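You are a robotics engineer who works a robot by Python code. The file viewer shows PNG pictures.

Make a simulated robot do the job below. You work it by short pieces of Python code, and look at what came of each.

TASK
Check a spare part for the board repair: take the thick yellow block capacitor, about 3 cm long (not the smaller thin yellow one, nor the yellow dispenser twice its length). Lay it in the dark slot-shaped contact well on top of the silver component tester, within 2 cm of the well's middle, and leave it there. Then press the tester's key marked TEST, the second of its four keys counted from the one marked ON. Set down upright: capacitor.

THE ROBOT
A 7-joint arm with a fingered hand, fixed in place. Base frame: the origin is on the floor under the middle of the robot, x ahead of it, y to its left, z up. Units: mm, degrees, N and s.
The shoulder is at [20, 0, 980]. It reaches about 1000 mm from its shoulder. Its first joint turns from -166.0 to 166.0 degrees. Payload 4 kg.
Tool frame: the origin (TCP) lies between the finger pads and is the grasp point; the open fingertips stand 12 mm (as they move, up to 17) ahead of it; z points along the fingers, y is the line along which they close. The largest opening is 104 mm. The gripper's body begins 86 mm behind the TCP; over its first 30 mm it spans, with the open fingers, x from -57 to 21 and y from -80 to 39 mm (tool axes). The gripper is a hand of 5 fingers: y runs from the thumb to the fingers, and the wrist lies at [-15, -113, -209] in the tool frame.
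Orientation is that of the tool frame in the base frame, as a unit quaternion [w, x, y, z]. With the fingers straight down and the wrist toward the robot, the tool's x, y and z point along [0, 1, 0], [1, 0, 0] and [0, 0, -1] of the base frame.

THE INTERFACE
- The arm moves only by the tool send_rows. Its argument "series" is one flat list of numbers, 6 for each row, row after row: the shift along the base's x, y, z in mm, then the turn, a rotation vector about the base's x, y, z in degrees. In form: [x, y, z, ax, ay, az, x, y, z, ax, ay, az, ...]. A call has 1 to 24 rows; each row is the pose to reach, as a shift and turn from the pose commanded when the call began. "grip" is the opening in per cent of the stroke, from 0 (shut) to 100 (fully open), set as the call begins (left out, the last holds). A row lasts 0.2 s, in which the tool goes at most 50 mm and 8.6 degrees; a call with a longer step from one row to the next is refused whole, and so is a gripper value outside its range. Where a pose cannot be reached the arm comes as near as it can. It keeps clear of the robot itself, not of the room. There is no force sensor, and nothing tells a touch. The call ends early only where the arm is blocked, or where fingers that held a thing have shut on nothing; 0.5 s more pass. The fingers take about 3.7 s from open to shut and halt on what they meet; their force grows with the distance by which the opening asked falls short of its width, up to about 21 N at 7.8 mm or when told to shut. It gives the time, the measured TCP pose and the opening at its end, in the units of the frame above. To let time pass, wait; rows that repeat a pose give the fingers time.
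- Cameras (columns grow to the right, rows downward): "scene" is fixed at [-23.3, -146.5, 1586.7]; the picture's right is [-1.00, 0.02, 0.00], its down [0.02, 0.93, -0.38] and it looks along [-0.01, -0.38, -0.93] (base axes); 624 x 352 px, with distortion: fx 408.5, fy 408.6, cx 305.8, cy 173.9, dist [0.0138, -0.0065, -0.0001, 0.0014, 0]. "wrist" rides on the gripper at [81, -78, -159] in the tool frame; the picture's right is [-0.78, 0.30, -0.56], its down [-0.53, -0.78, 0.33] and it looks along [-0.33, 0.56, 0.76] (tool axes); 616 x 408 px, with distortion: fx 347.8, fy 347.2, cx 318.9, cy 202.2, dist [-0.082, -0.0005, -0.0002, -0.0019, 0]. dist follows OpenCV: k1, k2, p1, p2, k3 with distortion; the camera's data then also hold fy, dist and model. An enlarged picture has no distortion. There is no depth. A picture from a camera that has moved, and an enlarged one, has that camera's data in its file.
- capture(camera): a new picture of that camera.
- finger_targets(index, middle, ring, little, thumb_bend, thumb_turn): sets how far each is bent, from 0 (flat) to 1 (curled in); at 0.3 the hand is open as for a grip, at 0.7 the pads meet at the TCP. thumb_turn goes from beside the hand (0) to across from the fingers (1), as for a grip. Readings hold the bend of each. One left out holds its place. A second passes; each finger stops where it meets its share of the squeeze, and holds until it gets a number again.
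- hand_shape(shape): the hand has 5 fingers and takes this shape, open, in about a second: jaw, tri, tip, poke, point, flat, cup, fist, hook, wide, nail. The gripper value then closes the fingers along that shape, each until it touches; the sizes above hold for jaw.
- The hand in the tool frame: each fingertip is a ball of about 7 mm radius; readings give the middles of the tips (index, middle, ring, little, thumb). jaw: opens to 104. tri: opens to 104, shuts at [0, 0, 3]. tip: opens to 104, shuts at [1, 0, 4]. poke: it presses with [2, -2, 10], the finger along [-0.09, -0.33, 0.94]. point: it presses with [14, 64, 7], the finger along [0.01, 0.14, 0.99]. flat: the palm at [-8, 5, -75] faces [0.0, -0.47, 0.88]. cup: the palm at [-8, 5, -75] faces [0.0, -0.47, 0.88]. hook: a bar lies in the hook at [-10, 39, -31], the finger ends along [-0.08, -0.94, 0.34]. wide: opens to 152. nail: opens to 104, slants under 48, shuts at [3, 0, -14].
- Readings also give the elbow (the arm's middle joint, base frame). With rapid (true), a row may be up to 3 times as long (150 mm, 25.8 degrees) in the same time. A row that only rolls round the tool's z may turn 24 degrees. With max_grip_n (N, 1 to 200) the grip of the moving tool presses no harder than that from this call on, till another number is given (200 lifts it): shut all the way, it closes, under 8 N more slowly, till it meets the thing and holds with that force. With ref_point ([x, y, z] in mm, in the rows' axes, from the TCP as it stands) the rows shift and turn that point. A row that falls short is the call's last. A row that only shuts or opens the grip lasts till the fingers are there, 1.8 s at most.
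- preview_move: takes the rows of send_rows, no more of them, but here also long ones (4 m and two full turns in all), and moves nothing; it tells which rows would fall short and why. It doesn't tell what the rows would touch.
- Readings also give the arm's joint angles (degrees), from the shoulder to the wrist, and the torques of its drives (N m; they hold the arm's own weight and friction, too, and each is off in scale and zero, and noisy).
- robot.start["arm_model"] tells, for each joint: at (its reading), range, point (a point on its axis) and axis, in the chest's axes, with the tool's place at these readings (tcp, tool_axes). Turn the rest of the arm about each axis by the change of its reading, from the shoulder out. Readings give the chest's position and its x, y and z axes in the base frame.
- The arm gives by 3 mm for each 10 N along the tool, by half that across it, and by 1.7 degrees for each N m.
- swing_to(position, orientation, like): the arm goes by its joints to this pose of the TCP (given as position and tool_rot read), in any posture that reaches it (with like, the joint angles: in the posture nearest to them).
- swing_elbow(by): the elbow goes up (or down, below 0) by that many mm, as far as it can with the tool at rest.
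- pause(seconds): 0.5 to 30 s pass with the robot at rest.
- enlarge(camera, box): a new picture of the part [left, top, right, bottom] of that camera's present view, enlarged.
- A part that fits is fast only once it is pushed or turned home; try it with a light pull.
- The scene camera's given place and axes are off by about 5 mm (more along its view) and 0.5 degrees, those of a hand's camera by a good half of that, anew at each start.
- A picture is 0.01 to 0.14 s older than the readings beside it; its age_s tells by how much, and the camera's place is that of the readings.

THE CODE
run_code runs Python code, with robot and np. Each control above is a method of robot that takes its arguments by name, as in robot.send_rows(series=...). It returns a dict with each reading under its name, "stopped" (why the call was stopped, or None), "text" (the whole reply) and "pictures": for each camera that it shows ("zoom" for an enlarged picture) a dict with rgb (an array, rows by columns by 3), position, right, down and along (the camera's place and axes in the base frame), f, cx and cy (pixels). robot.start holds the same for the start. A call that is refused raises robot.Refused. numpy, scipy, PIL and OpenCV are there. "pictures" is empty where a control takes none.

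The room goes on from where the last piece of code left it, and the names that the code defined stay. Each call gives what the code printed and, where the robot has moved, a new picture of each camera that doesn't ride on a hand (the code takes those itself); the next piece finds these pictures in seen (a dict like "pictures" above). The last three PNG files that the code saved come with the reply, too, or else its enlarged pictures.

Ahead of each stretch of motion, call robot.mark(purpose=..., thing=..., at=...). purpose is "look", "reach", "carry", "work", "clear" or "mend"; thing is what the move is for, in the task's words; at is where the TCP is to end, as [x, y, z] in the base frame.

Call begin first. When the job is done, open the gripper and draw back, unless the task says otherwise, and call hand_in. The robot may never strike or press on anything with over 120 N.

Request:
begin()

```text
The code runs in /workdir/runs/start0.
time_s: 0.0
position: [-181.0, -374.6, 915.5]
tool_rot: [0.0, 0.707, 0.707, -0.001]
finger_gap: 103.5
shape: jaw
bend: [0.3, 0.3, 0.3, 0.3, 0.3, 0.97]
fingertips: [[6.3, 58.4, 2.6], [-10.6, 59.3, 4.4], [-27.4, 58.8, -0.3], [-43.4, 57.1, -19.0], [-0.2, -59.7, 2.1]]
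joint angles: [125.4, 27.3, -4.5, 93.4, 29.6, 86.0, -139.1]
joint torques: [1.17, -18.34, -0.14, -7.48, 0.49, 0.7, -0.05]
elbow: [-82.4, -144.4, 1318.2]
chest position: [-0.4, 0.8, 979.9]
chest axes: [[1.0, 0.0, 0.0], [0.0, 1.0, 0.0], [0.0, 0.0, 1.0]]
at 0 s; pictures: scene
```

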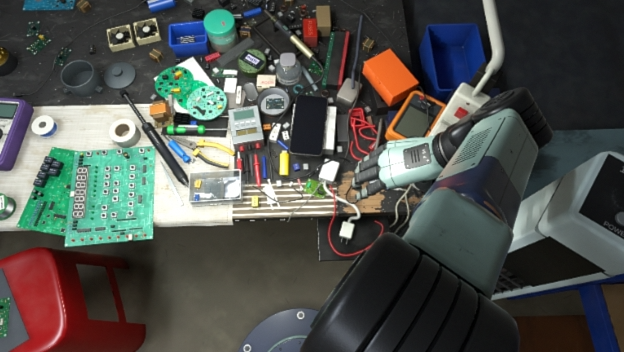

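```python
print(robot.start.keys())
print(robot.start['arm_model'])
p=robot.start['pictures']['scene']
print({k:v for k,v in p.items() if k!='rgb'})
from PIL import Image
def save(p,n): Image.fromarray(p['rgb']).save(n)
z1=robot.enlarge(camera='scene',box=[180,90,380,230])['pictures']['zoom'];save(z1,'a.png')
z2=robot.enlarge(camera='scene',box=[210,95,290,165])['pictures']['zoom'];save(z2,'b.png')
w=robot.capture(camera='wrist')['pictures']['wrist'];save(w,'c.png')
print({k:v for k,v in z1.items() if k!='rgb'},z1['rgb'].shape)
print({k:v for k,v in w.items() if k!='rgb'})
```

```text
dict_keys(['stopped', 'text', 'time_s', 'position', 'tool_rot', 'finger_gap', 'shape', 'bend', 'fingertips', 'joint angles', 'joint torques', 'elbow', 'chest position', 'chest axes', 'pictures', 'arm_model'])
{'at': [125.43, 27.3, -4.46, 93.44, 29.65, 85.96, -139.05], 'range': [[-164.0, 164.0], [-84.0, 118.0], [-147.0, 147.0], [2.0, 152.0], [-164.0, 164.0], [-115.0, 115.0], [-172.0, 172.0]], 'point': [[20.0, 0.0, -190.0], [20.0, 0.0, 0.0], [-10.3, -42.6, 101.3], [-81.0, -142.0, 337.7], [-149.1, -221.4, 275.7], [-293.8, -390.2, 144.0], [-251.7, -390.2, 88.0]], 'axis': [[0.0, 0.0, -1.0], [0.8149, -0.5796, 0.0], [-0.2658, -0.3737, 0.8886], [0.7723, -0.6342, -0.0357], [-0.5599, -0.6532, -0.5098], [0.5228, -0.7558, 0.3942], [0.6017, -0.0004, -0.7987]], 'slides': [False, False, False, False, False, False, False], 'tcp': [-180.3, -375.3, -65.3], 'tool_axes': [[0.0008, 1.0, 0.0002], [1.0, -0.0008, -0.0001], [-0.0001, 0.0002, -1.0]]}
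{'position': array([ -23.3, -146.5, 1586.7]), 'right': array([-0.9997,  0.0241,  0.    ]), 'down': array([ 0.0224,  0.9267, -0.3751]), 'along': array([-0.0091, -0.375 , -0.927 ]), 'f': 408.5, 'cx': 305.8, 'cy': 173.9, 'fy': 408.6, 'dist': array([ 0.0138, -0.0065, -0.0001,  0.0014,  0.    ]), 'model': 'radial', 'age_s': 0.119}
{'position': array([ -23.3, -146.5, 1586.7]), 'right': array([-0.9997,  0.0241,  0.    ]), 'down': array([ 0.0224,  0.9267, -0.3751]), 'along': array([-0.0091, -0.375 , -0.927 ]), 'f': 1022.4, 'cx': 376.6, 'cy': 209.7, 'age_s': 0.119} (350, 624, 3)
{'position': array([-257.4, -294.8, 1075.1]), 'right': array([ 0.2954, -0.776 ,  0.5573]), 'down': array([-0.7769, -0.5346, -0.3326]), 'along': array([ 0.556 , -0.3347, -0.7607]), 'f': 347.8, 'cx': 318.9, 'cy': 202.2, 'fy': 347.2, 'dist': array([-0.082 , -0.0005, -0.0002, -0.0019,  0.    ]), 'model': 'radial', 'age_s': 0.123}
at 0 s; pictures: a.png, b.png, c.png
```

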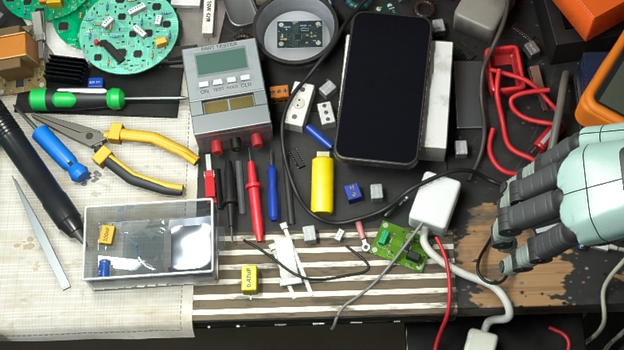

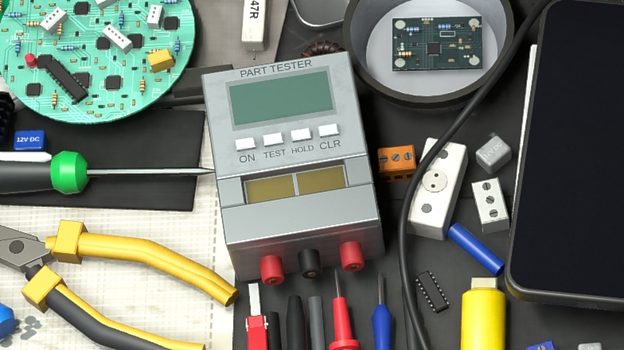

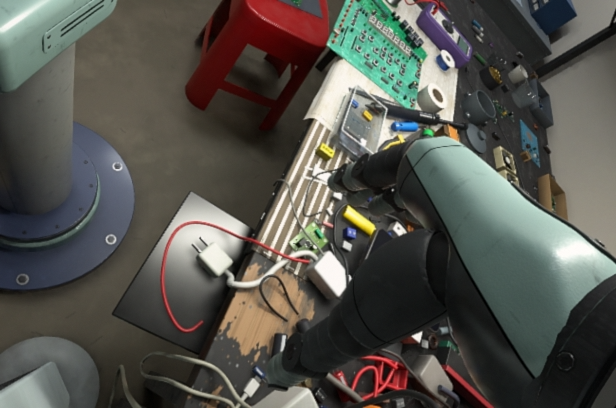

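```python
zs=robot.enlarge(camera='scene',box=[230,182,290,216])['pictures']['zoom'];save(zs,'a.png')
zw=robot.enlarge(camera='wrist',box=[285,120,375,180])['pictures']['zoom'];save(zw,'b.png')
zw2=robot.enlarge(camera='wrist',box=[250,80,490,280])['pictures']['zoom'];save(zw2,'c.png')
for z in (zs,zw,zw2,z2): print({k:v for k,v in z.items() if k!='rgb'},z['rgb'].shape)
```

```text
{'position': array([ -23.3, -146.5, 1586.7]), 'right': array([-0.9997,  0.0241,  0.    ]), 'down': array([ 0.0224,  0.9267, -0.3751]), 'along': array([-0.0091, -0.375 , -0.927 ]), 'f': 4209.5, 'cx': 784.0, 'cy': -83.9, 'age_s': 0.119} (350, 624, 3)
{'position': array([-257.4, -294.8, 1075.1]), 'right': array([ 0.2954, -0.776 ,  0.5573]), 'down': array([-0.7769, -0.5346, -0.3326]), 'along': array([ 0.556 , -0.3347, -0.7607]), 'f': 2353.1, 'cx': 231.6, 'cy': 561.2, 'age_s': 0.123} (411, 616, 3)
{'position': array([-257.4, -294.8, 1075.1]), 'right': array([ 0.2954, -0.776 ,  0.5573]), 'down': array([-0.7769, -0.5346, -0.3326]), 'along': array([ 0.556 , -0.3347, -0.7607]), 'f': 690.3, 'cx': 200.9, 'cy': 251.4, 'age_s': 0.123} (411, 616, 3)
{'position': array([ -23.3, -146.5, 1586.7]), 'right': array([-0.9997,  0.0241,  0.    ]), 'down': array([ 0.0224,  0.9267, -0.3751]), 'along': array([-0.0091, -0.375 , -0.927 ]), 'f': 2043.6, 'cx': 590.9, 'cy': 394.4, 'age_s': 0.119} (350, 624, 3)
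at 0 s; pictures: a.png, b.png, c.png
```

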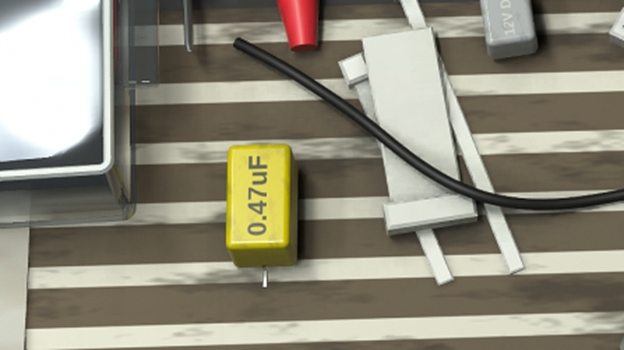

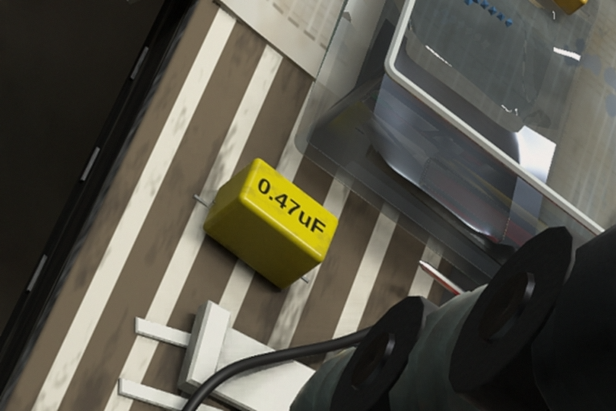

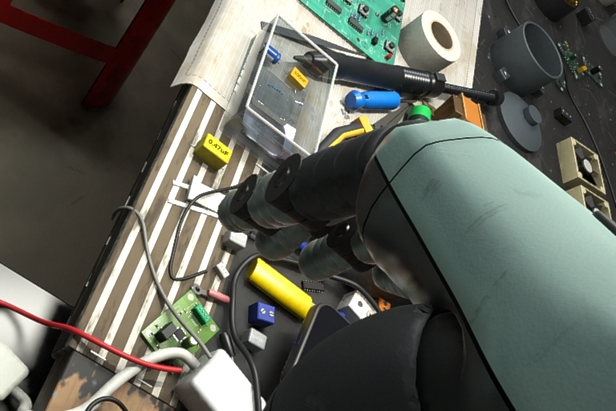

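```python
import cv2
def ray(p,u,v):
    if 'dist' in p:
        K=np.array([[p['f'],0,p['cx']],[0,p['fy'],p['cy']],[0,0,1]])
        x,y=cv2.undistortPoints(np.array([[[u,v]]],float),K,np.array(p['dist']))[0,0]
    else: x,y=(u-p['cx'])/p['f'],(v-p['cy'])/p['f']
    d=p['along']+x*p['right']+y*p['down']
    return np.array(p['position'],float),d/np.linalg.norm(d)
def tri(*obs):
    A=np.zeros((3,3));b=np.zeros(3);rs=[ray(*o) for o in obs]
    for o,d in rs:
        M=np.eye(3)-np.outer(d,d);A+=M;b+=M@o
    X=np.linalg.solve(A,b)
    return X.round(1),[round(float(np.linalg.norm(np.cross(X-o,d))),1) for o,d in rs]
def onz(p,u,v,z):
    o,d=ray(p,u,v);return (o+d*(z-o[2])/d[2]).round(1)
def proj(p,X):
    r=np.array(X,float)-p['position'];x,y=r@p['right']/(r@p['along']),r@p['down']/(r@p['along'])
    if 'dist' in p:
        k1,k2,p1,p2,k3=p['dist'];r2=x*x+y*y;s=1+k1*r2+k2*r2*r2
        x,y=x*s+2*p1*x*y+p2*(r2+2*x*x),y*s+p1*(r2+2*y*y)+2*p2*x*y
    return np.array([p['cx']+p['f']*x,p['cy']+p.get('fy',p['f'])*y])
for a,b in [((227,249),(257,157)),((289,248),(239,197)),((292,144),(323,260)),((229,145),(340,219)),((265,285),(195,196)),((297,266),(204,229)),((446,281),(136,324)),((516,271),(120,386))]:
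    print(tri((zs,*a),(zw,*b)))
zt=robot.enlarge(camera='scene',box=[216,103,276,153])['pictures']['zoom'];save(zt,'a.png')
print({k:v for k,v in zt.items() if k!='rgb'},zt['rgb'].shape)
Image.fromarray(zt['rgb']).resize((1248,700),Image.LANCZOS).save('a.png')
```

```text
(array([  89.1, -420.6,  726.2]), [0.1, 0.1])
(array([  75.8, -420.2,  727.1]), [0.2, 0.2])
(array([  75.5, -443.2,  727.5]), [0.4, 0.4])
(array([  89.2, -443.8,  726.5]), [0.3, 0.3])
(array([  82.5, -416.4,  712.2]), [0.4, 0.4])
(array([  75.6, -420.7,  713. ]), [0.1, 0.1])
(array([  43.3, -415.9,  713. ]), [0.7, 0.7])
(array([  28.2, -418.2,  712.3]), [0.5, 0.5])
{'position': array([ -23.3, -146.5, 1586.7]), 'right': array([-0.9997,  0.0241,  0.    ]), 'down': array([ 0.0224,  0.9267, -0.3751]), 'along': array([-0.0091, -0.375 , -0.927 ]), 'f': 2865.7, 'cx': 731.7, 'cy': 496.7, 'age_s': 0.119} (350, 624, 3)
at 0 s; pictures: a.png
```

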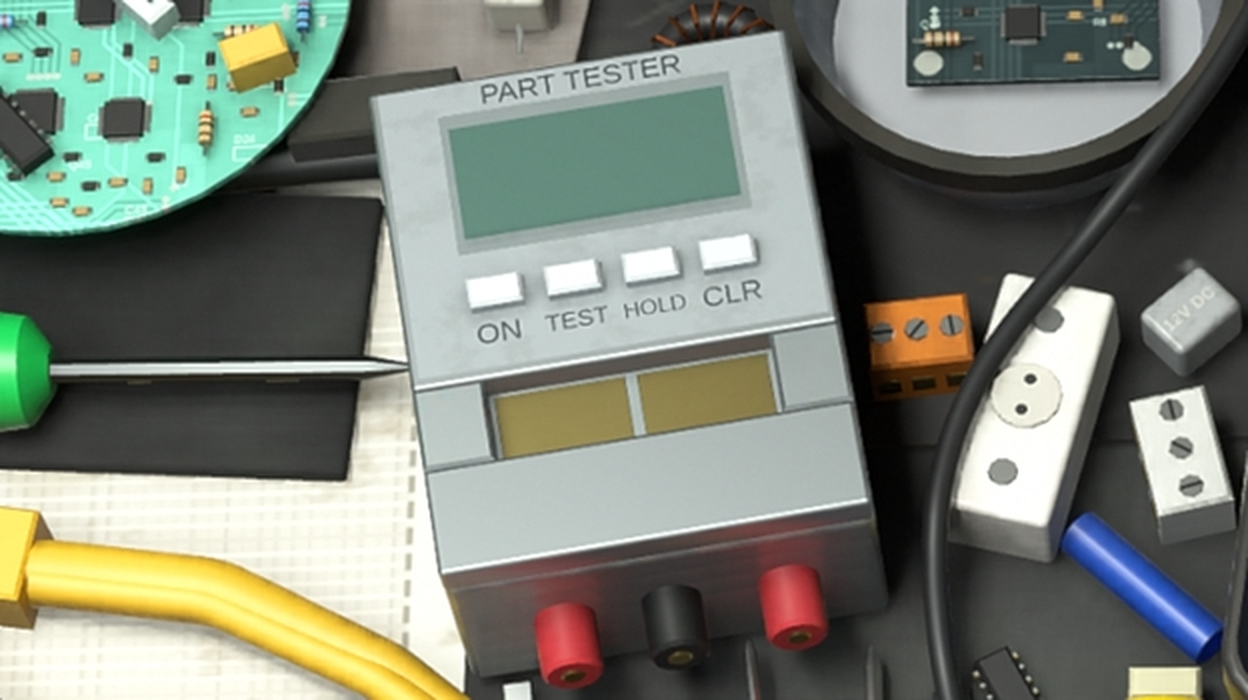

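```python
B=onz(zt,886/2,607/2,711);print('base right',B, 'base left',onz(zt,478/2,677/2,711))
for h in range(735,760,3): print(h,proj(zt,[B[0],B[1],h])*2)
for H in (745,750):
  print('H',H)
  for n,uv in dict(FR=(868,503),FL=(441,572),BL=(371,97),BR=(783,32),wFL=(494,461),wFR=(783,412),wBL=(481,383),wBR=(773,336),TEST=(571,274),ON=(494,288),HOLD=(649,262)).items():
    print(n,onz(zt,uv[0]/2,uv[1]/2,H))
# box corner
print(tri((zs,107,168),(zw,388,68)))
print(tri((zs,130,219),(zw,299,148)))
print(tri((zs,238,43),(zw,420,263)))
print(proj(w,[85,-600,750]))
zb=robot.enlarge(camera='scene',box=[180,155,300,222])['pictures']['zoom'];Image.fromarray(zb['rgb']).resize((1248,700),Image.LANCZOS).save('a.png')
zl=robot.enlarge(camera='scene',box=[0,0,220,125])['pictures']['zoom'];Image.fromarray(zl['rgb']).resize((1248,700),Image.LANCZOS).save('b.png')
zr=robot.enlarge(camera='scene',box=[200,0,420,125])['pictures']['zoom'];Image.fromarray(zr['rgb']).resize((1248,700),Image.LANCZOS).save('c.png')
```

```text
base right [  64.2 -573.7  711. ] base left [ 132.8 -562.3  711. ]
735 [872.88752726 543.71103613]
738 [871.15184314 535.57264325]
741 [869.4059256  527.38626724]
744 [867.64968388 519.15148248]
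747 [865.88302612 510.86785832]
750 [864.10585938 502.53495896]
753 [862.31808962 494.15234343]
756 [860.51962167 485.71956546]
759 [858.7103592  477.23617345]
H 745
FR [  64.  -576.1  745. ]
FL [ 133.5 -565.2  745. ]
BL [ 149.2 -654.9  745. ]
BR [  79.8 -666.   745. ]
wFL [ 125.7 -585.4  745. ]
wFR [  78.3 -593.3  745. ]
wBL [ 128.4 -599.9  745. ]
wBR [  80.3 -607.5  745. ]
TEST [ 114.2 -620.1  745. ]
ON [ 126.9 -617.7  745. ]
HOLD [ 101.3 -622.   745. ]
H 750
FR [  63.5 -573.6  750. ]
FL [ 132.6 -562.7  750. ]
BL [ 148.2 -651.9  750. ]
BR [  79.2 -662.9  750. ]
wFL [ 124.8 -582.7  750. ]
wFR [  77.7 -590.6  750. ]
wBL [ 127.5 -597.2  750. ]
wBR [  79.6 -604.8  750. ]
TEST [ 113.4 -617.3  750. ]
ON [ 126.1 -614.9  750. ]
HOLD [ 100.5 -619.2  750. ]
(array([ 111.9, -432. ,  748.1]), [0.1, 0.1])
(array([ 112.1, -432.9,  713.2]), [0.6, 0.6])
(array([  87.1, -463.5,  733. ]), [1.5, 1.5])
[419.05636267 205.5612451 ]
at 0 s; pictures: a.png, b.png, c.png
```

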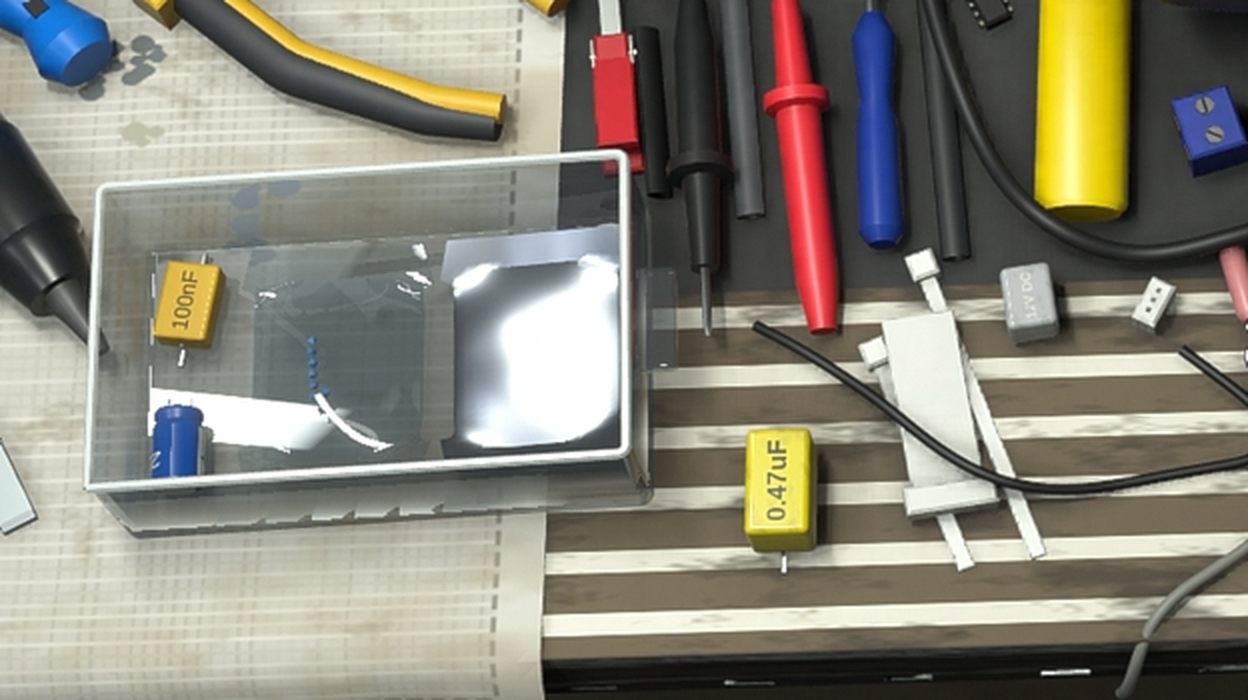

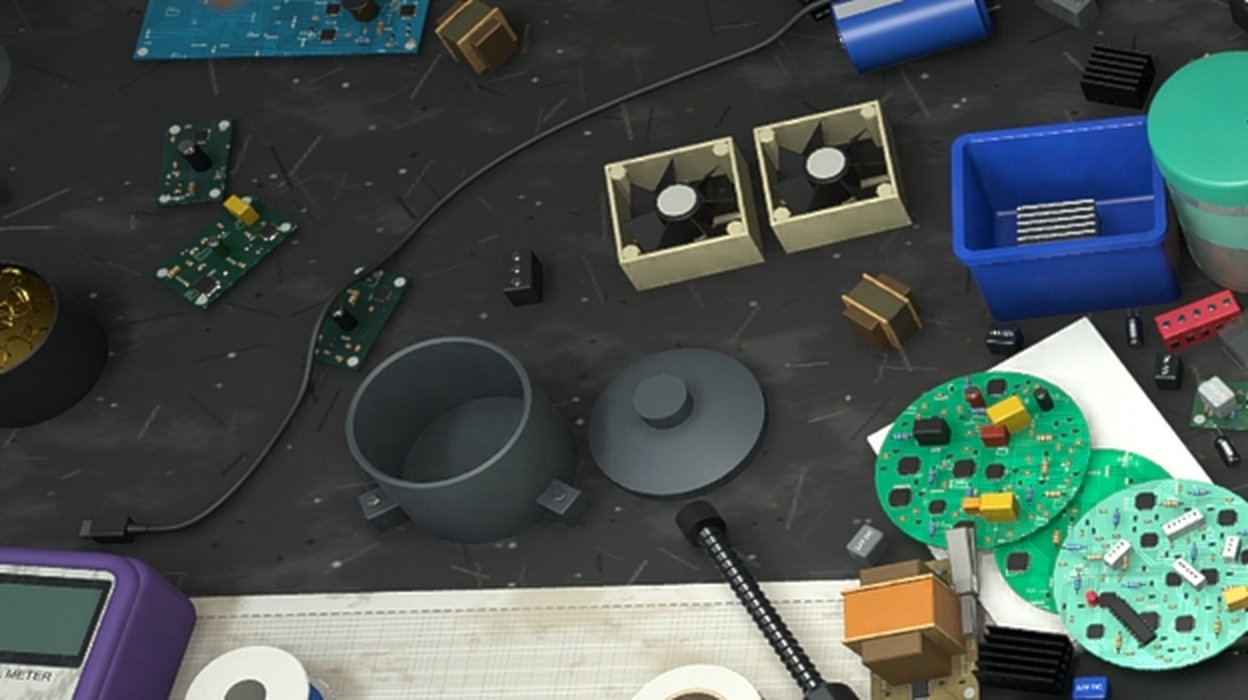

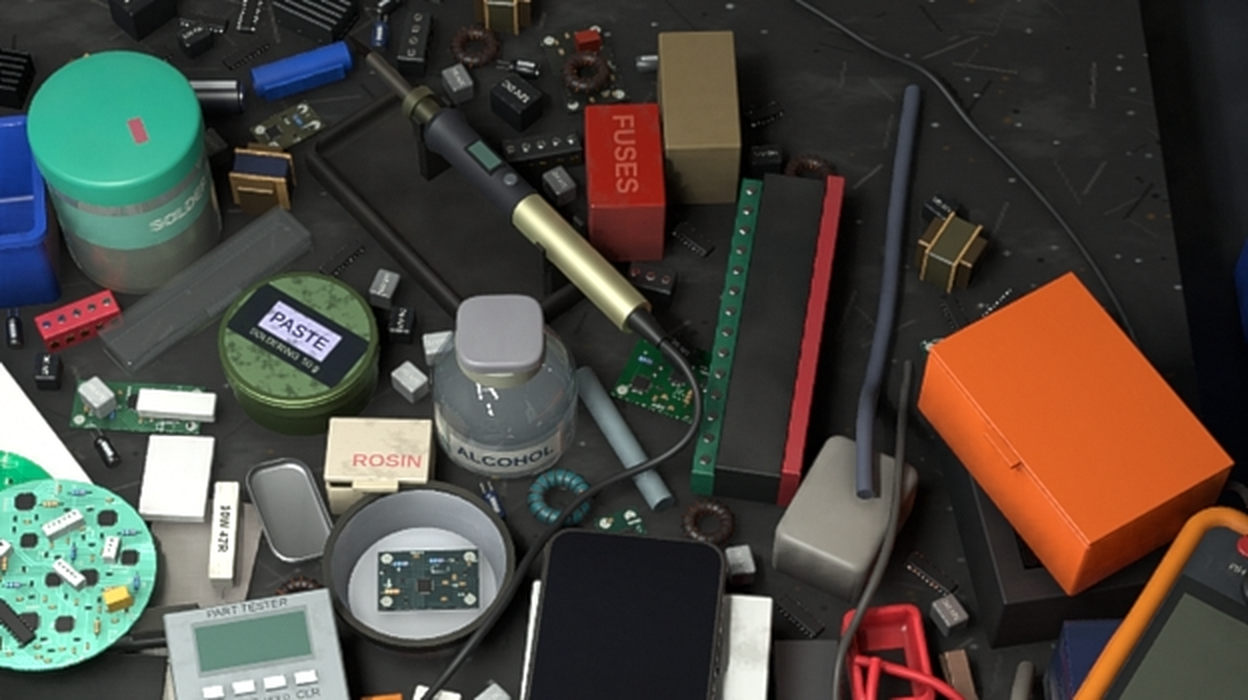

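```python
from scipy.spatial.transform import Rotation as Rot
def Rq(q): return Rot.from_quat([q[1],q[2],q[3],q[0]])
R0=Rot.from_matrix(np.array([[0,1,0],[1,0,0],[0,0,-1]]).T)
def Ryaw(a): return Rot.from_euler('z',a,degrees=True)*R0
cmd={'p':np.array(robot.start['position'],float),'R':R0}
def rows(p,R,n,via=None):
    p=np.array(p,float);d=p-cmd['p'];rv=(R*cmd['R'].inv()).as_rotvec(degrees=True);out=[]
    for i in range(1,n+1):
        t=i/n;s=0.5-0.5*np.cos(np.pi*t)
        if via is None: q=d*s
        else:
            P=[np.zeros(3)]+[np.array(v,float)-cmd['p'] for v in via]+[d]
            while len(P)>1: P=[a*(1-s)+b*s for a,b in zip(P[:-1],P[1:])]
            q=P[0]
        out+=list(q)+list(rv*s)
    return [float(x) for x in out]
def show(r):
    for k in ('stopped','time_s','position','tool_rot','finger_gap','bend','fingertips','joint angles','joint torques'): print(k,r.get(k))
def go(p,R,n,via=None,**kw):
    r=robot.send_rows(series=rows(p,R,n,via),**kw);cmd['p']=np.array(p,float);cmd['R']=R;show(r);return r
print(robot.preview_move(series=rows([82.4,-432,790],Ryaw(-90),18,via=[[60,-425,900]]))['text'])
```

```text
every row is in reach
fingertips at the last pose, as now bent (base frame): [[89.0, -491.0, 786.0], [72.0, -492.0, 785.0], [55.0, -492.0, 789.0], [40.0, -490.0, 808.0], [83.0, -374.0, 787.0]]
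at 0 s; pictures: scene
```

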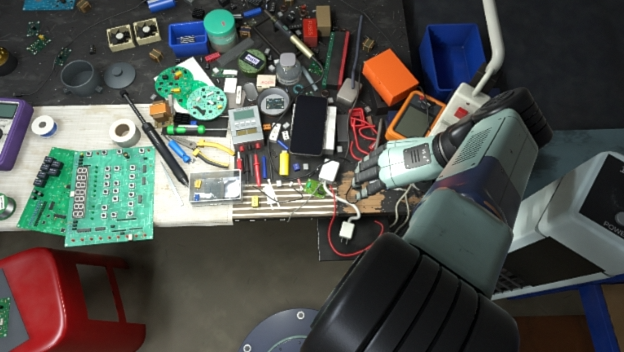

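```python
robot.mark(purpose='reach',thing='thick yellow block capacitor',at=[82,-432,726])
r=robot.hand_shape(shape='tip');show(r)
r1=go([82.4,-432,785],Ryaw(-90),18,via=[[60,-425,900]],grip=42)
w1=robot.capture(camera='wrist')['pictures']['wrist'];save(w1,'a.png')
def zoom_at(cam,pic,X,half,name=None,scale=2):
    u,v=proj(pic,X);h,wd=pic['rgb'].shape[:2]
    box=[int(max(0,u-half*1.5)),int(max(0,v-half)),int(min(wd,u+half*1.5)),int(min(h,v+half))]
    z=robot.enlarge(camera=cam,box=box)['pictures']['zoom']
    if name: Image.fromarray(z['rgb']).resize((z['rgb'].shape[1]*scale,z['rgb'].shape[0]*scale),Image.LANCZOS).save(name)
    return z
c1=zoom_at('wrist',w1,[82.4,-432,720],34,'b.png')
t1=zoom_at('wrist',w1,[104,-602,750],45,'c.png')
```

```text
stopped None
time_s 0.9
position [-181.0, -374.6, 915.5]
tool_rot [0.0, 0.708, 0.706, -0.001]
finger_gap 103.2
bend [0.31, 0.9, 0.92, 0.92, 0.3, 0.97]
fingertips [[-0.1, 58.0, 2.2], [-9.0, -3.3, -42.4], [-25.0, -8.3, -50.0], [-35.5, -8.9, -56.1], [-0.2, -59.7, 2.1]]
joint angles [125.4, 27.3, -4.5, 93.4, 29.7, 86.0, -139.0]
joint torques [1.0, -19.04, 0.06, -7.23, 0.54, 0.61, -0.08]
stopped None
time_s 5.0
position [83.7, -433.9, 784.9]
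tool_rot [-0.001, 1.0, 0.002, 0.003]
finger_gap 42.3
bend [0.53, 0.93, 0.95, 0.96, 0.55, 1.0]
fingertips [[-0.1, 29.8, 4.3], [-9.5, -3.9, -47.2], [-24.9, -7.8, -54.9], [-36.4, -7.8, -62.1], [-0.1, -30.0, 3.7]]
joint angles [53.2, 26.2, -31.7, 129.6, 144.9, 11.2, -131.1]
joint torques [1.18, -13.97, -2.35, -5.11, -0.01, 0.62, -0.12]
at 5 s; pictures: scene, a.png, b.png, c.png
```

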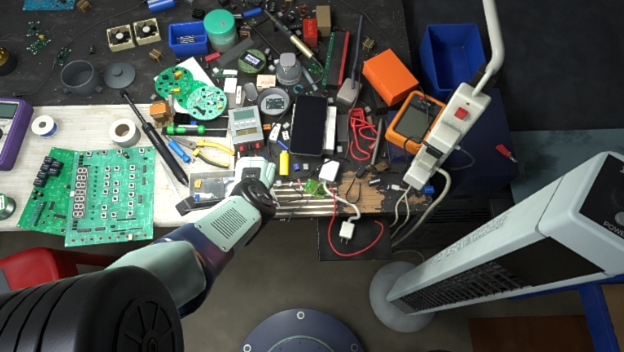

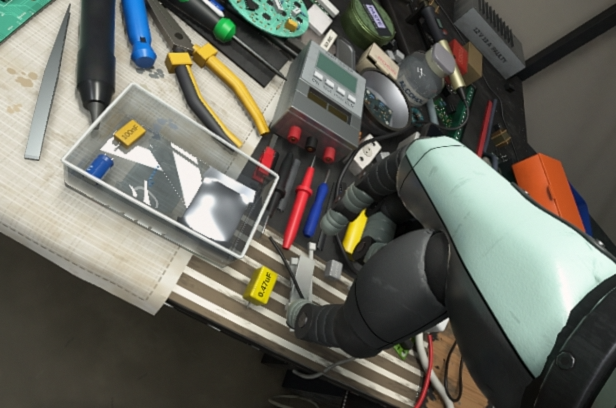

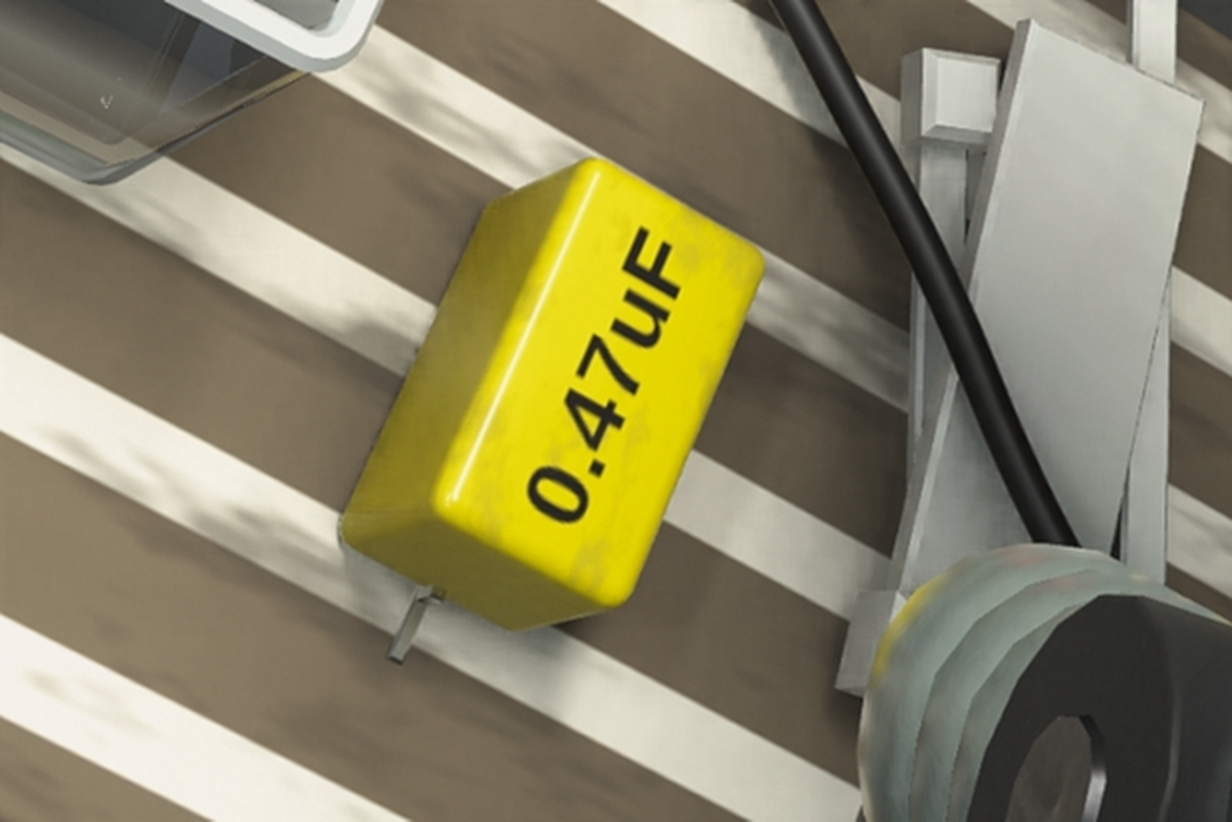

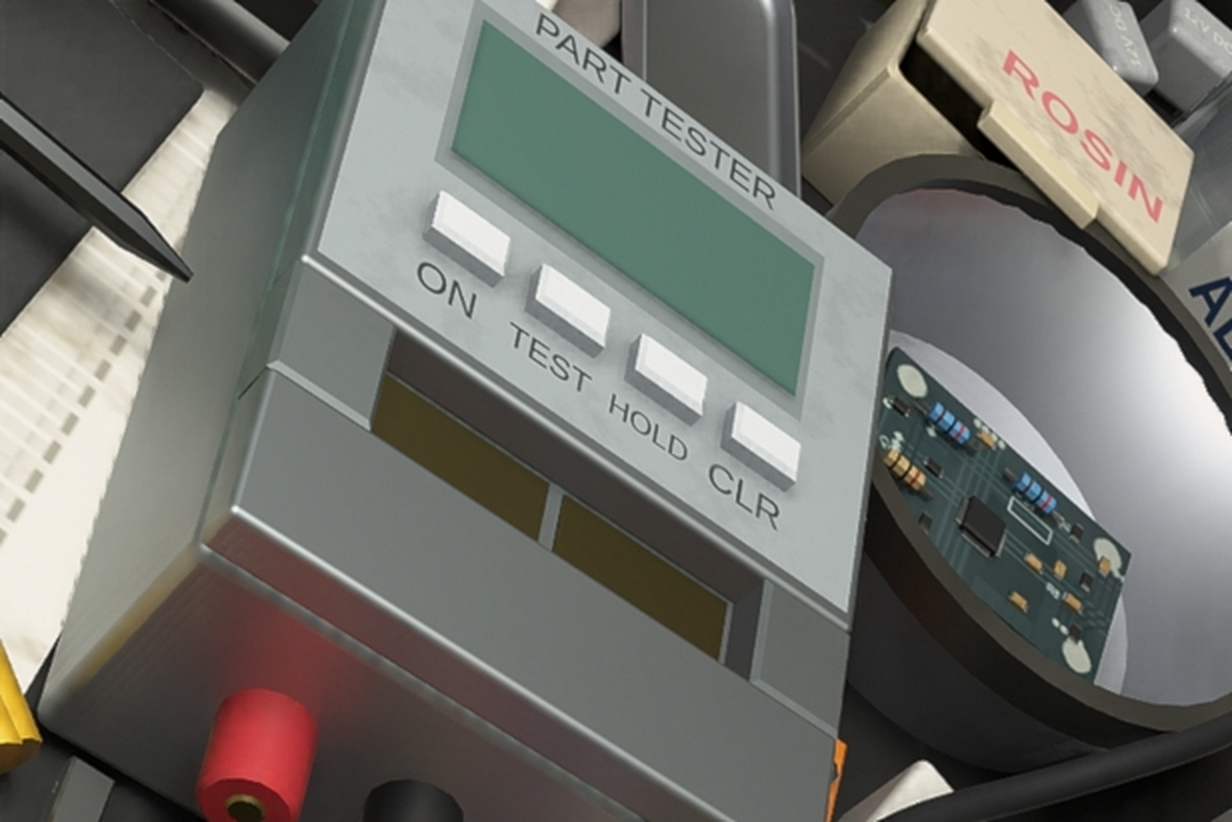

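```python
print(w1['position'],c1['position'],t1['position'])
rr=robot.capture(camera='wrist');print(rr['text'])
H=lambda p,u,v:(p,(u+.5)/2-.5,(v+.5)/2-.5)
obs={
'c_nl':[(zs,227,249),(zw,257,157),H(c1,436,512)],
'c_nr':[(zs,289,248),(zw,239,197),H(c1,622,610)],
'c_fr':[(zs,292,144),(zw,323,260),H(c1,768,256)],
'c_fl':[(zs,229,145),(zw,340,219),H(c1,592,154)],
'lead':[(zs,265,285),(zw,195,196),H(c1,396,658)],
'dot':[(zs,265,218),H(c1,586,470)],
'boxtop':[(zs,107,168),(zw,388,68),H(c1,338,45)],
'wh1':[(zs,362,39),H(c1,1028,20)],
'wh2':[(zs,432,27),H(c1,1203,100)],
'FL':[H(zt,441,572),H(t1,235,511)],
'BR':[H(zt,783,32),H(t1,892,268)],
'mL':[H(zt,414,389),H(t1,306,258)],
'lcd1':[H(zt,448,129),H(t1,484,19)],
'lcd2':[H(zt,722,85),H(t1,814,266)],
'lcd3':[H(zt,741,194),H(t1,796,397)],
'lcd4':[H(zt,466,240),H(t1,452,149)],
'wFL':[H(zt,494,461),H(t1,370,430)],
'wFR':[H(zt,783,412),H(t1,751,679)],
'wBL':[H(zt,481,383),H(t1,395,326)],
'wBR':[H(zt,772,336),H(t1,764,580)],
'gBL':[H(zt,626,376),H(t1,548,485)],
'gBR':[H(zt,768,352),H(t1,727,604)],
'ON':[H(zt,493,287),H(t1,472,228)],
'TEST':[H(zt,571,274),H(t1,573,299)],
'HOLD':[H(zt,649,262),H(t1,671,369)],
'CLR':[H(zt,726,249),H(t1,767,437)],
}
for k,o in obs.items(): print(k,tri(*o))
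from scipy.optimize import least_squares
def isscene(p): return abs(p['position'][2]-1586.7)<.5
def corr(p,x):
    e=x[:6] if isscene(p) else x[6:12]
    M=np.array([p['right'],p['down'],p['along']]).T
    M2=M@Rot.from_rotvec(e[3:],degrees=True).as_matrix()
    q=dict(p);q['position']=p['position']+M@e[:3];q['right'],q['down'],q['along']=M2.T
    return q
def BA(obs,pr=True):
    keys=list(obs);x0=np.concatenate([np.zeros(12)]+[tri(*obs[k])[0] for k in keys])
    sig=np.array([3,3,6,.35,.35,.35,1.8,1.8,3,.2,.2,.2])
    def f(x):
        res=list(x[:12]/sig)
        for i,k in enumerate(keys):
            X=x[12+3*i:15+3*i]
            for p,u,v in obs[k]:
                q=corr(p,x);d=(X-q['position'])@q['along']
                res+=list((proj(q,X)-[u,v])*d/q['f']/0.5)
        return np.array(res)
    s=least_squares(f,x0)
    P={k:s.x[12+3*i:15+3*i] for i,k in enumerate(keys)}
    if pr:
        print('cam',s.x[:12].round(2),'rms mm',np.sqrt(np.mean(s.fun[12:]**2))*.5)
        for k in keys: print(k,P[k].round(1))
    return s.x[:12],P
E,P=BA(obs)
```

```text
[ 164.7 -355.2  944.1] [ 164.7 -355.2  944.1] [ 164.7 -355.2  944.1]
taken
c_nl (array([  90.6, -421.1,  723.7]), [1.3, 0.6, 1.1])
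c_nr (array([  77.8, -421. ,  723.7]), [1.7, 0.8, 1.2])
c_fr (array([  77.7, -444.1,  723.8]), [1.9, 0.9, 1.5])
c_fl (array([  90.8, -444.2,  723.9]), [1.5, 0.7, 1.3])
lead (array([  84.3, -416.9,  709.2]), [1.7, 0.7, 1.3])
dot (array([  82.1, -429.3,  717.9]), [0.9, 0.9])
boxtop (array([ 113.3, -432.7,  746.1]), [1.2, 0.5, 0.8])
wh1 (array([  62.4, -473.4,  709.4]), [0.8, 0.8])
wh2 (array([  46.9, -476.3,  707.7]), [1.0, 1.0])
FL (array([ 132.6, -564.3,  745.4]), [1.2, 1.2])
BR (array([  79.2, -667.1,  742. ]), [1.3, 1.3])
mL (array([ 138.4, -598.4,  744.9]), [1.3, 1.3])
lcd1 (array([ 134.8, -648.3,  743.9]), [1.5, 1.5])
lcd2 (array([  88.9, -656. ,  743. ]), [1.6, 1.6])
lcd3 (array([  85.2, -634.3,  743.8]), [1.5, 1.5])
lcd4 (array([ 131. , -626.6,  744.6]), [1.2, 1.2])
wFL (array([ 124.9, -584.8,  744.9]), [1.0, 1.0])
wFR (array([  77.8, -593.2,  743.8]), [1.1, 1.1])
wBL (array([ 127.5, -599.5,  744.5]), [1.2, 1.2])
wBR (array([  80. , -608.1,  742.6]), [1.1, 1.1])
gBL (array([ 104.6, -603.6,  738. ]), [1.2, 1.2])
gBR (array([  81. , -607.6,  737.7]), [1.3, 1.3])
ON (array([ 125.8, -616.4,  746.5]), [1.3, 1.3])
TEST (array([ 113. , -618.7,  746.2]), [1.3, 1.3])
HOLD (array([ 100.1, -620.7,  745.9]), [1.3, 1.3])
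CLR (array([  87.3, -622.8,  745.9]), [1.4, 1.4])
cam [-1.55  0.11  4.93 -0.26 -0.12  0.38 -0.97  0.03 -3.56  0.06 -0.15 -0.08] rms mm 0.1272726982633208
c_nl [  92.8 -419.2  721.7]
c_nr [  79.9 -419.1  721.8]
c_fr [  79.7 -442.3  721.9]
c_fl [  92.9 -442.5  721.8]
lead [  86.4 -415.   707. ]
dot [  85.  -425.8  720.9]
boxtop [ 115.6 -430.9  744.3]
wh1 [  65.5 -469.5  712.6]
wh2 [  50.2 -472.3  710.9]
FL [ 134.8 -559.5  748.8]
BR [  81.8 -660.9  745.2]
mL [ 140.6 -593.2  748.3]
lcd1 [ 136.9 -642.5  747.3]
lcd2 [  91.4 -650.1  746.1]
lcd3 [  87.8 -628.6  747. ]
lcd4 [ 133.2 -620.9  748. ]
wFL [ 127.2 -579.7  748.3]
wFR [  80.5 -588.   746.9]
wBL [ 129.8 -594.2  747.9]
wBR [  82.7 -602.7  745.8]
gBL [ 107.1 -598.3  741.3]
gBR [  83.7 -602.2  740.9]
ON [ 128.  -610.9  749.9]
TEST [ 115.4 -613.2  749.5]
HOLD [ 102.6 -615.2  749.2]
CLR [  89.9 -617.2  749. ]
at 5 s; pictures: none, as the robot has not moved
```

```python
from PIL import ImageDraw
def toolpose(r): return np.array(r['position']),Rq(r['tool_rot'])
print({k:v for k,v in w1.items() if k!='rgb'})
for r,pp in ((robot.start,w),(r1,w1)):
    p_,R_=toolpose(r);print(R_.inv().apply(pp['position']-p_),[R_.inv().apply(pp[k]).round(4) for k in ('right','down','along')])
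p_,R_=toolpose(r1)
f1=zoom_at('wrist',w1,p_+R_.apply([0,0,0]),75,None)
def overlay(z,pts,name,rad=7,scale=2):
    im=Image.fromarray(z['rgb']).resize((z['rgb'].shape[1]*scale,z['rgb'].shape[0]*scale),Image.LANCZOS);d=ImageDraw.Draw(im)
    for X in pts:
        u,v=(proj(z,X)+.5)*scale-.5;rr=rad*z['f']/((np.array(X)-z['position'])@z['along'])*scale
        d.ellipse([u-rr,v-rr,u+rr,v+rr],outline='red');d.ellipse([u-2,v-2,u+2,v+2],fill='red')
    im.save(name)
overlay(f1,[p_+R_.apply(r1['fingertips'][i]) for i in (0,4)],'a.png')
```

```text
{'position': array([ 164.7, -355.2,  944.1]), 'right': array([-0.7777, -0.2999,  0.5524]), 'down': array([-0.536 ,  0.7755, -0.3335]), 'along': array([-0.3284, -0.5555, -0.7639]), 'f': 347.8, 'cx': 318.9, 'cy': 202.2, 'fy': 347.2, 'dist': array([-0.082 , -0.0005, -0.0002, -0.0019,  0.    ]), 'model': 'radial', 'age_s': 0.093}
[  79.57425425  -76.62574575 -159.60448975] [array([-0.7768,  0.2946, -0.5566]), array([-0.5341, -0.7764,  0.3345]), array([-0.3336,  0.5571,  0.7604])]
[  82.26804085  -78.69121672 -158.55280466] [array([-0.7756,  0.2957, -0.5577]), array([-0.5349, -0.777 ,  0.3318]), array([-0.3352,  0.5557,  0.7608])]
at 5 s; pictures: a.png
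```

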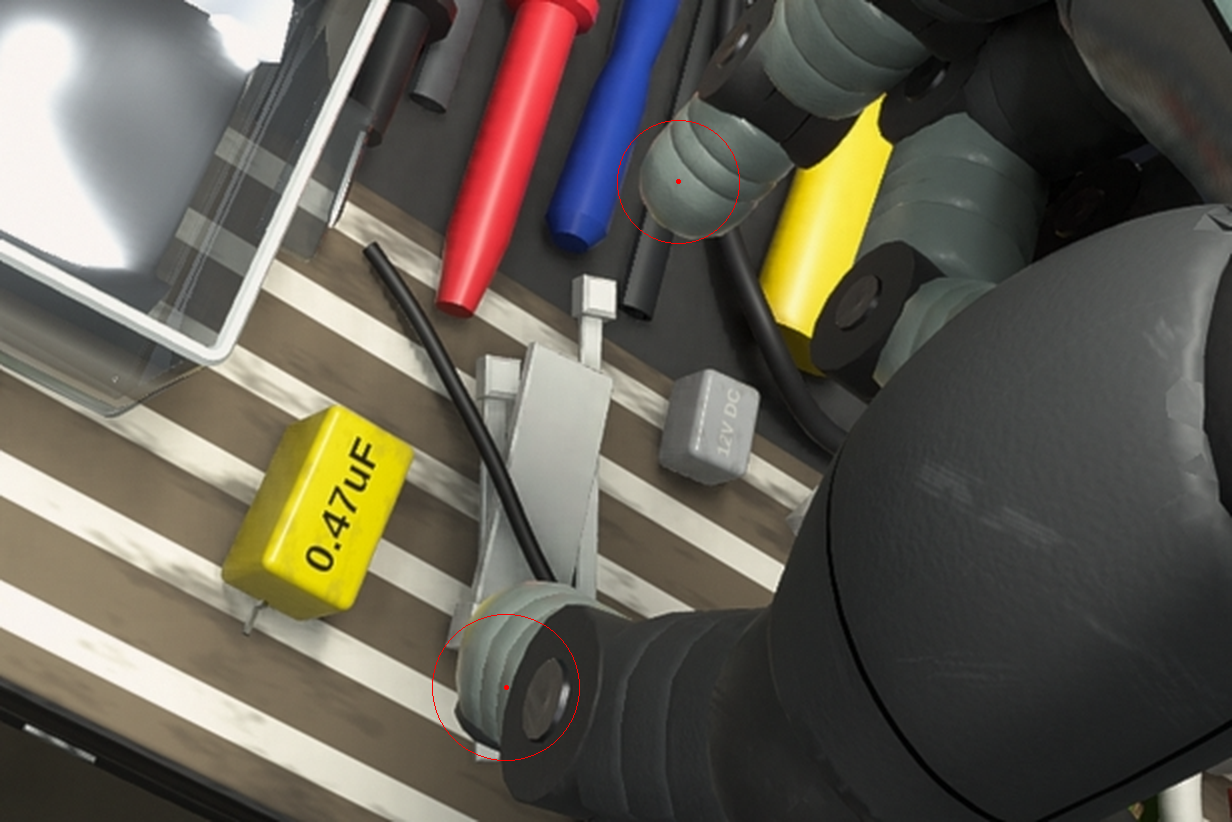

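```python
CT=np.array([81,-77.8,-159.]);MT=np.array([[-0.7762,0.2951,-0.5571],[-0.5345,-0.7767,0.3331],[-0.3344,0.5564,0.7606]]).T
def tcp_of(pic):
    M=np.array([pic['right'],pic['down'],pic['along']]).T;R=Rot.from_matrix(M@MT.T)
    return pic['position']-R.apply(CT),R
def intool(pic):
    q=dict(pic);q['position']=CT.copy();q['right'],q['down'],q['along']=MT.T;return q
print(tcp_of(w)[0],tcp_of(w1)[0])
fi=zoom_at('wrist',w1,p_+R_.apply(r1['fingertips'][0]),34,None)
overlay(intool(fi),[r1['fingertips'][0]],'a.png')
def app(p,e):
    M=np.array([p['right'],p['down'],p['along']]).T
    M2=M@Rot.from_rotvec(e[3:],degrees=True).as_matrix()
    q=dict(p);q['position']=p['position']+M@e[:3];q['right'],q['down'],q['along']=M2.T
    return q
def BA2(obs,levels,tips,pr=True):
    keys=list(obs);poses=sorted({tuple(o[0]['position']) for k in keys for o in obs[k] if not isscene(o[0])})
    n0=12+6*len(poses)
    x0=np.concatenate([np.zeros(n0)]+[tri(*obs[k])[0] for k in keys])
    sig=np.array([3,3,6,.35,.35,.35,1.8,1.8,3,.2,.2,.2]+[.7,.7,.7,.12,.12,.12]*len(poses))
    def C(p,x):
        if isscene(p): return app(p,x[:6])
        q=app(p,x[6:12]);t=tuple(p['position'])
        if t in poses:
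            i=poses.index(t);q=app(q,x[12+6*i:18+6*i])
        return q
    def f(x):
        res=list(x[:n0]/sig);PP={k:x[n0+3*i:n0+3+3*i] for i,k in enumerate(keys)}
        for k in keys:
            X=PP[k]
            for p,u,v in obs[k]:
                q=C(p,x);d=(X-q['position'])@q['along']
                res+=list((proj(q,X)-[u,v])*d/q['f']/0.3)
        for L in levels:
            zz=np.array([PP[k][2] for k in L]);res+=list((zz-zz.mean())/0.2)
        for (p,u,v),X in tips:
            q=app(intool(p),x[6:12]);d=(np.array(X)-q['position'])@q['along']
            res+=list((proj(q,X)-[u,v])*d/q['f']/0.6)
        return np.array(res)
    s=least_squares(f,x0)
    P={k:s.x[n0+3*i:n0+3+3*i] for i,k in enumerate(keys)}
    if pr:
        print('cam',s.x[:n0].round(2).reshape(-1,6),'rms',np.sqrt(np.mean(s.fun[n0:]**2)))
        for k in keys: print(k,P[k].round(1))
    return s.x[:n0],P,(lambda p:C(p,s.x))
obs.pop('dot',None)
levels=[['c_nl','c_nr','c_fr','c_fl'],['FL','BR','mL'],['lcd1','lcd2','lcd3','lcd4'],['ON','TEST','HOLD','CLR'],['wFL','wFR'],['gBL','gBR']]
tips=[(H(f1,697,179),r1['fingertips'][0])]
E,P,C=BA2(obs,levels,tips)
```

```text
[-179.67492498 -375.86206013  916.09498397] [  84.80172561 -432.85916501  784.47493981]
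cam [[-1.07 -0.23  4.58 -0.27 -0.15  0.28]
 [-3.77  1.02 -2.91  0.14  0.13 -0.07]
 [-0.14  0.18  0.06 -0.05 -0.04  0.02]
 [ 0.05 -0.09 -0.23  0.1   0.14 -0.05]] rms 0.47268597817490643
c_nl [  93.  -419.5  719.9]
c_nr [  80.  -419.4  719.9]
c_fr [  79.9 -442.8  720. ]
c_fl [  93.1 -442.9  719.9]
lead [  86.6 -415.4  705.1]
boxtop [ 115.9 -431.3  742.4]
wh1 [  65.6 -469.9  711.3]
wh2 [  50.3 -472.6  709.8]
FL [ 135.3 -560.5  746.7]
BR [  82.3 -659.9  746.5]
mL [ 141.1 -594.1  746.7]
lcd1 [ 137.4 -642.6  746.9]
lcd2 [  91.9 -649.5  746.8]
lcd3 [  88.2 -628.6  746.9]
lcd4 [ 133.7 -621.6  746.9]
wFL [ 127.6 -580.3  746.9]
wFR [  80.9 -587.9  746.8]
wBL [ 130.2 -594.4  747.2]
wBR [  83.1 -602.9  745.4]
gBL [ 107.4 -598.5  740.7]
gBR [  84.1 -602.3  740.7]
ON [ 128.5 -611.3  749. ]
TEST [ 115.8 -613.3  749. ]
HOLD [ 103.1 -615.2  749. ]
CLR [  90.3 -617.2  749. ]
at 5 s; pictures: a.png
```

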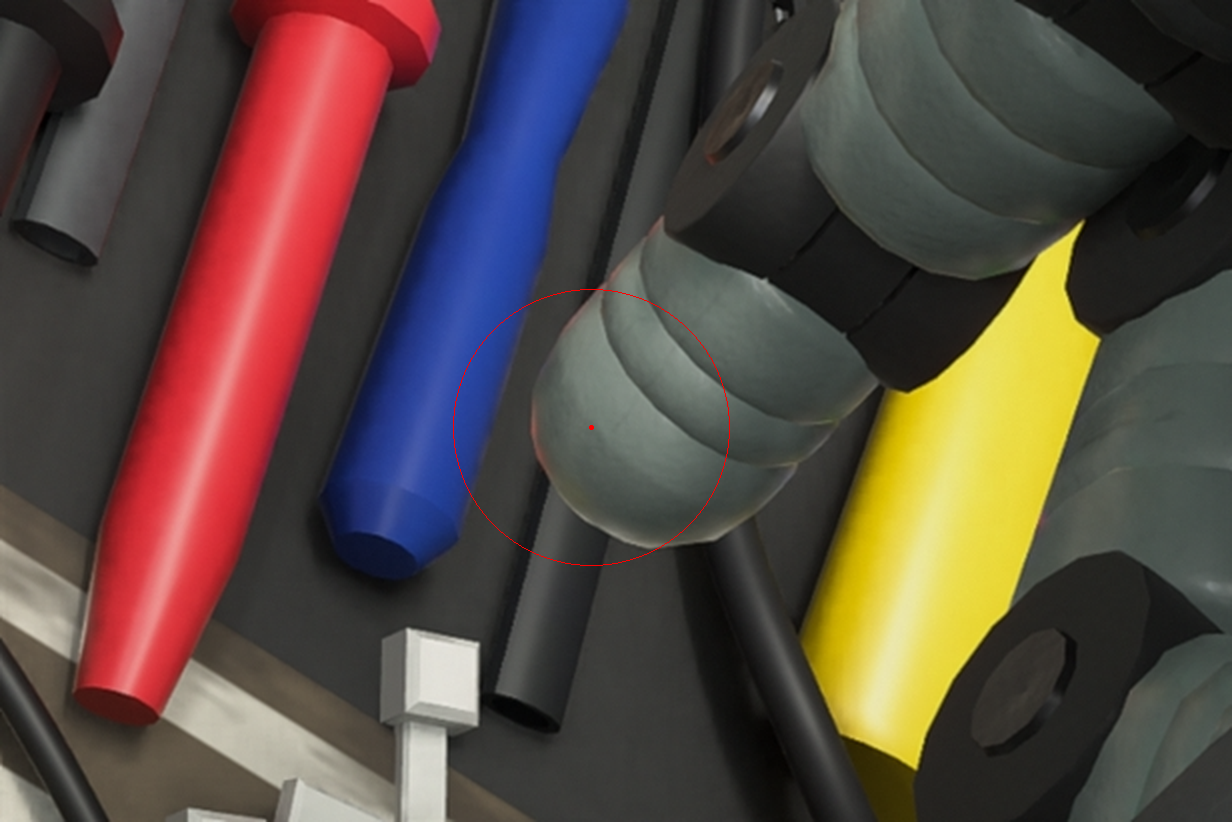

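```python
tips=[(H(fi,668,410),r1['fingertips'][0])]
E,P,C=BA2(obs,levels,tips)
p0,Rs=tcp_of(w)
p0=(p0+np.array(robot.start['position']))/2
T=[p0+Rs.apply(t) for t in robot.start['fingertips']]
overlay(C(z1),T,'a.png',scale=5);im=Image.open('a.png').crop((2300,700,3120,1500));
overlay(z1,T,'a.png',scale=5);im2=Image.open('a.png').crop((2300,700,3120,1500))
Image.fromarray(np.hstack([np.array(im),np.array(im2)])).save('a.png')
overlay(app(intool(zw2),E[6:12]),robot.start['fingertips'],'b.png',scale=4);Image.open('b.png').crop((700,500,1700,1300)).save('b.png')
overlay(app(intool(f1),E[6:12]),r1['fingertips'],'c.png')
```

```text
cam [[-1.04 -0.18  4.44 -0.28 -0.15  0.28]
 [-4.07  1.16 -2.75  0.14  0.12 -0.07]
 [-0.13  0.17  0.06 -0.04 -0.04  0.02]
 [ 0.05 -0.09 -0.22  0.1   0.14 -0.05]] rms 0.4743056917974825
c_nl [  93.  -419.5  719.4]
c_nr [  80.  -419.3  719.4]
c_fr [  79.9 -442.7  719.4]
c_fl [  93.2 -442.9  719.4]
lead [  86.6 -415.3  704.6]
boxtop [ 116.  -431.2  741.9]
wh1 [  65.7 -469.8  710.8]
wh2 [  50.3 -472.6  709.2]
FL [ 135.4 -560.5  746.2]
BR [  82.4 -659.9  746. ]
mL [ 141.2 -594.1  746.2]
lcd1 [ 137.5 -642.6  746.4]
lcd2 [  92.  -649.6  746.3]
lcd3 [  88.3 -628.7  746.4]
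lcd4 [ 133.8 -621.6  746.4]
wFL [ 127.7 -580.4  746.4]
wFR [  81.  -587.9  746.3]
wBL [ 130.3 -594.5  746.7]
wBR [  83.1 -602.9  744.9]
gBL [ 107.5 -598.6  740.2]
gBR [  84.1 -602.3  740.2]
ON [ 128.6 -611.3  748.5]
TEST [ 115.9 -613.4  748.5]
HOLD [ 103.1 -615.2  748.5]
CLR [  90.4 -617.2  748.5]
at 5 s; pictures: a.png, b.png, c.png
```

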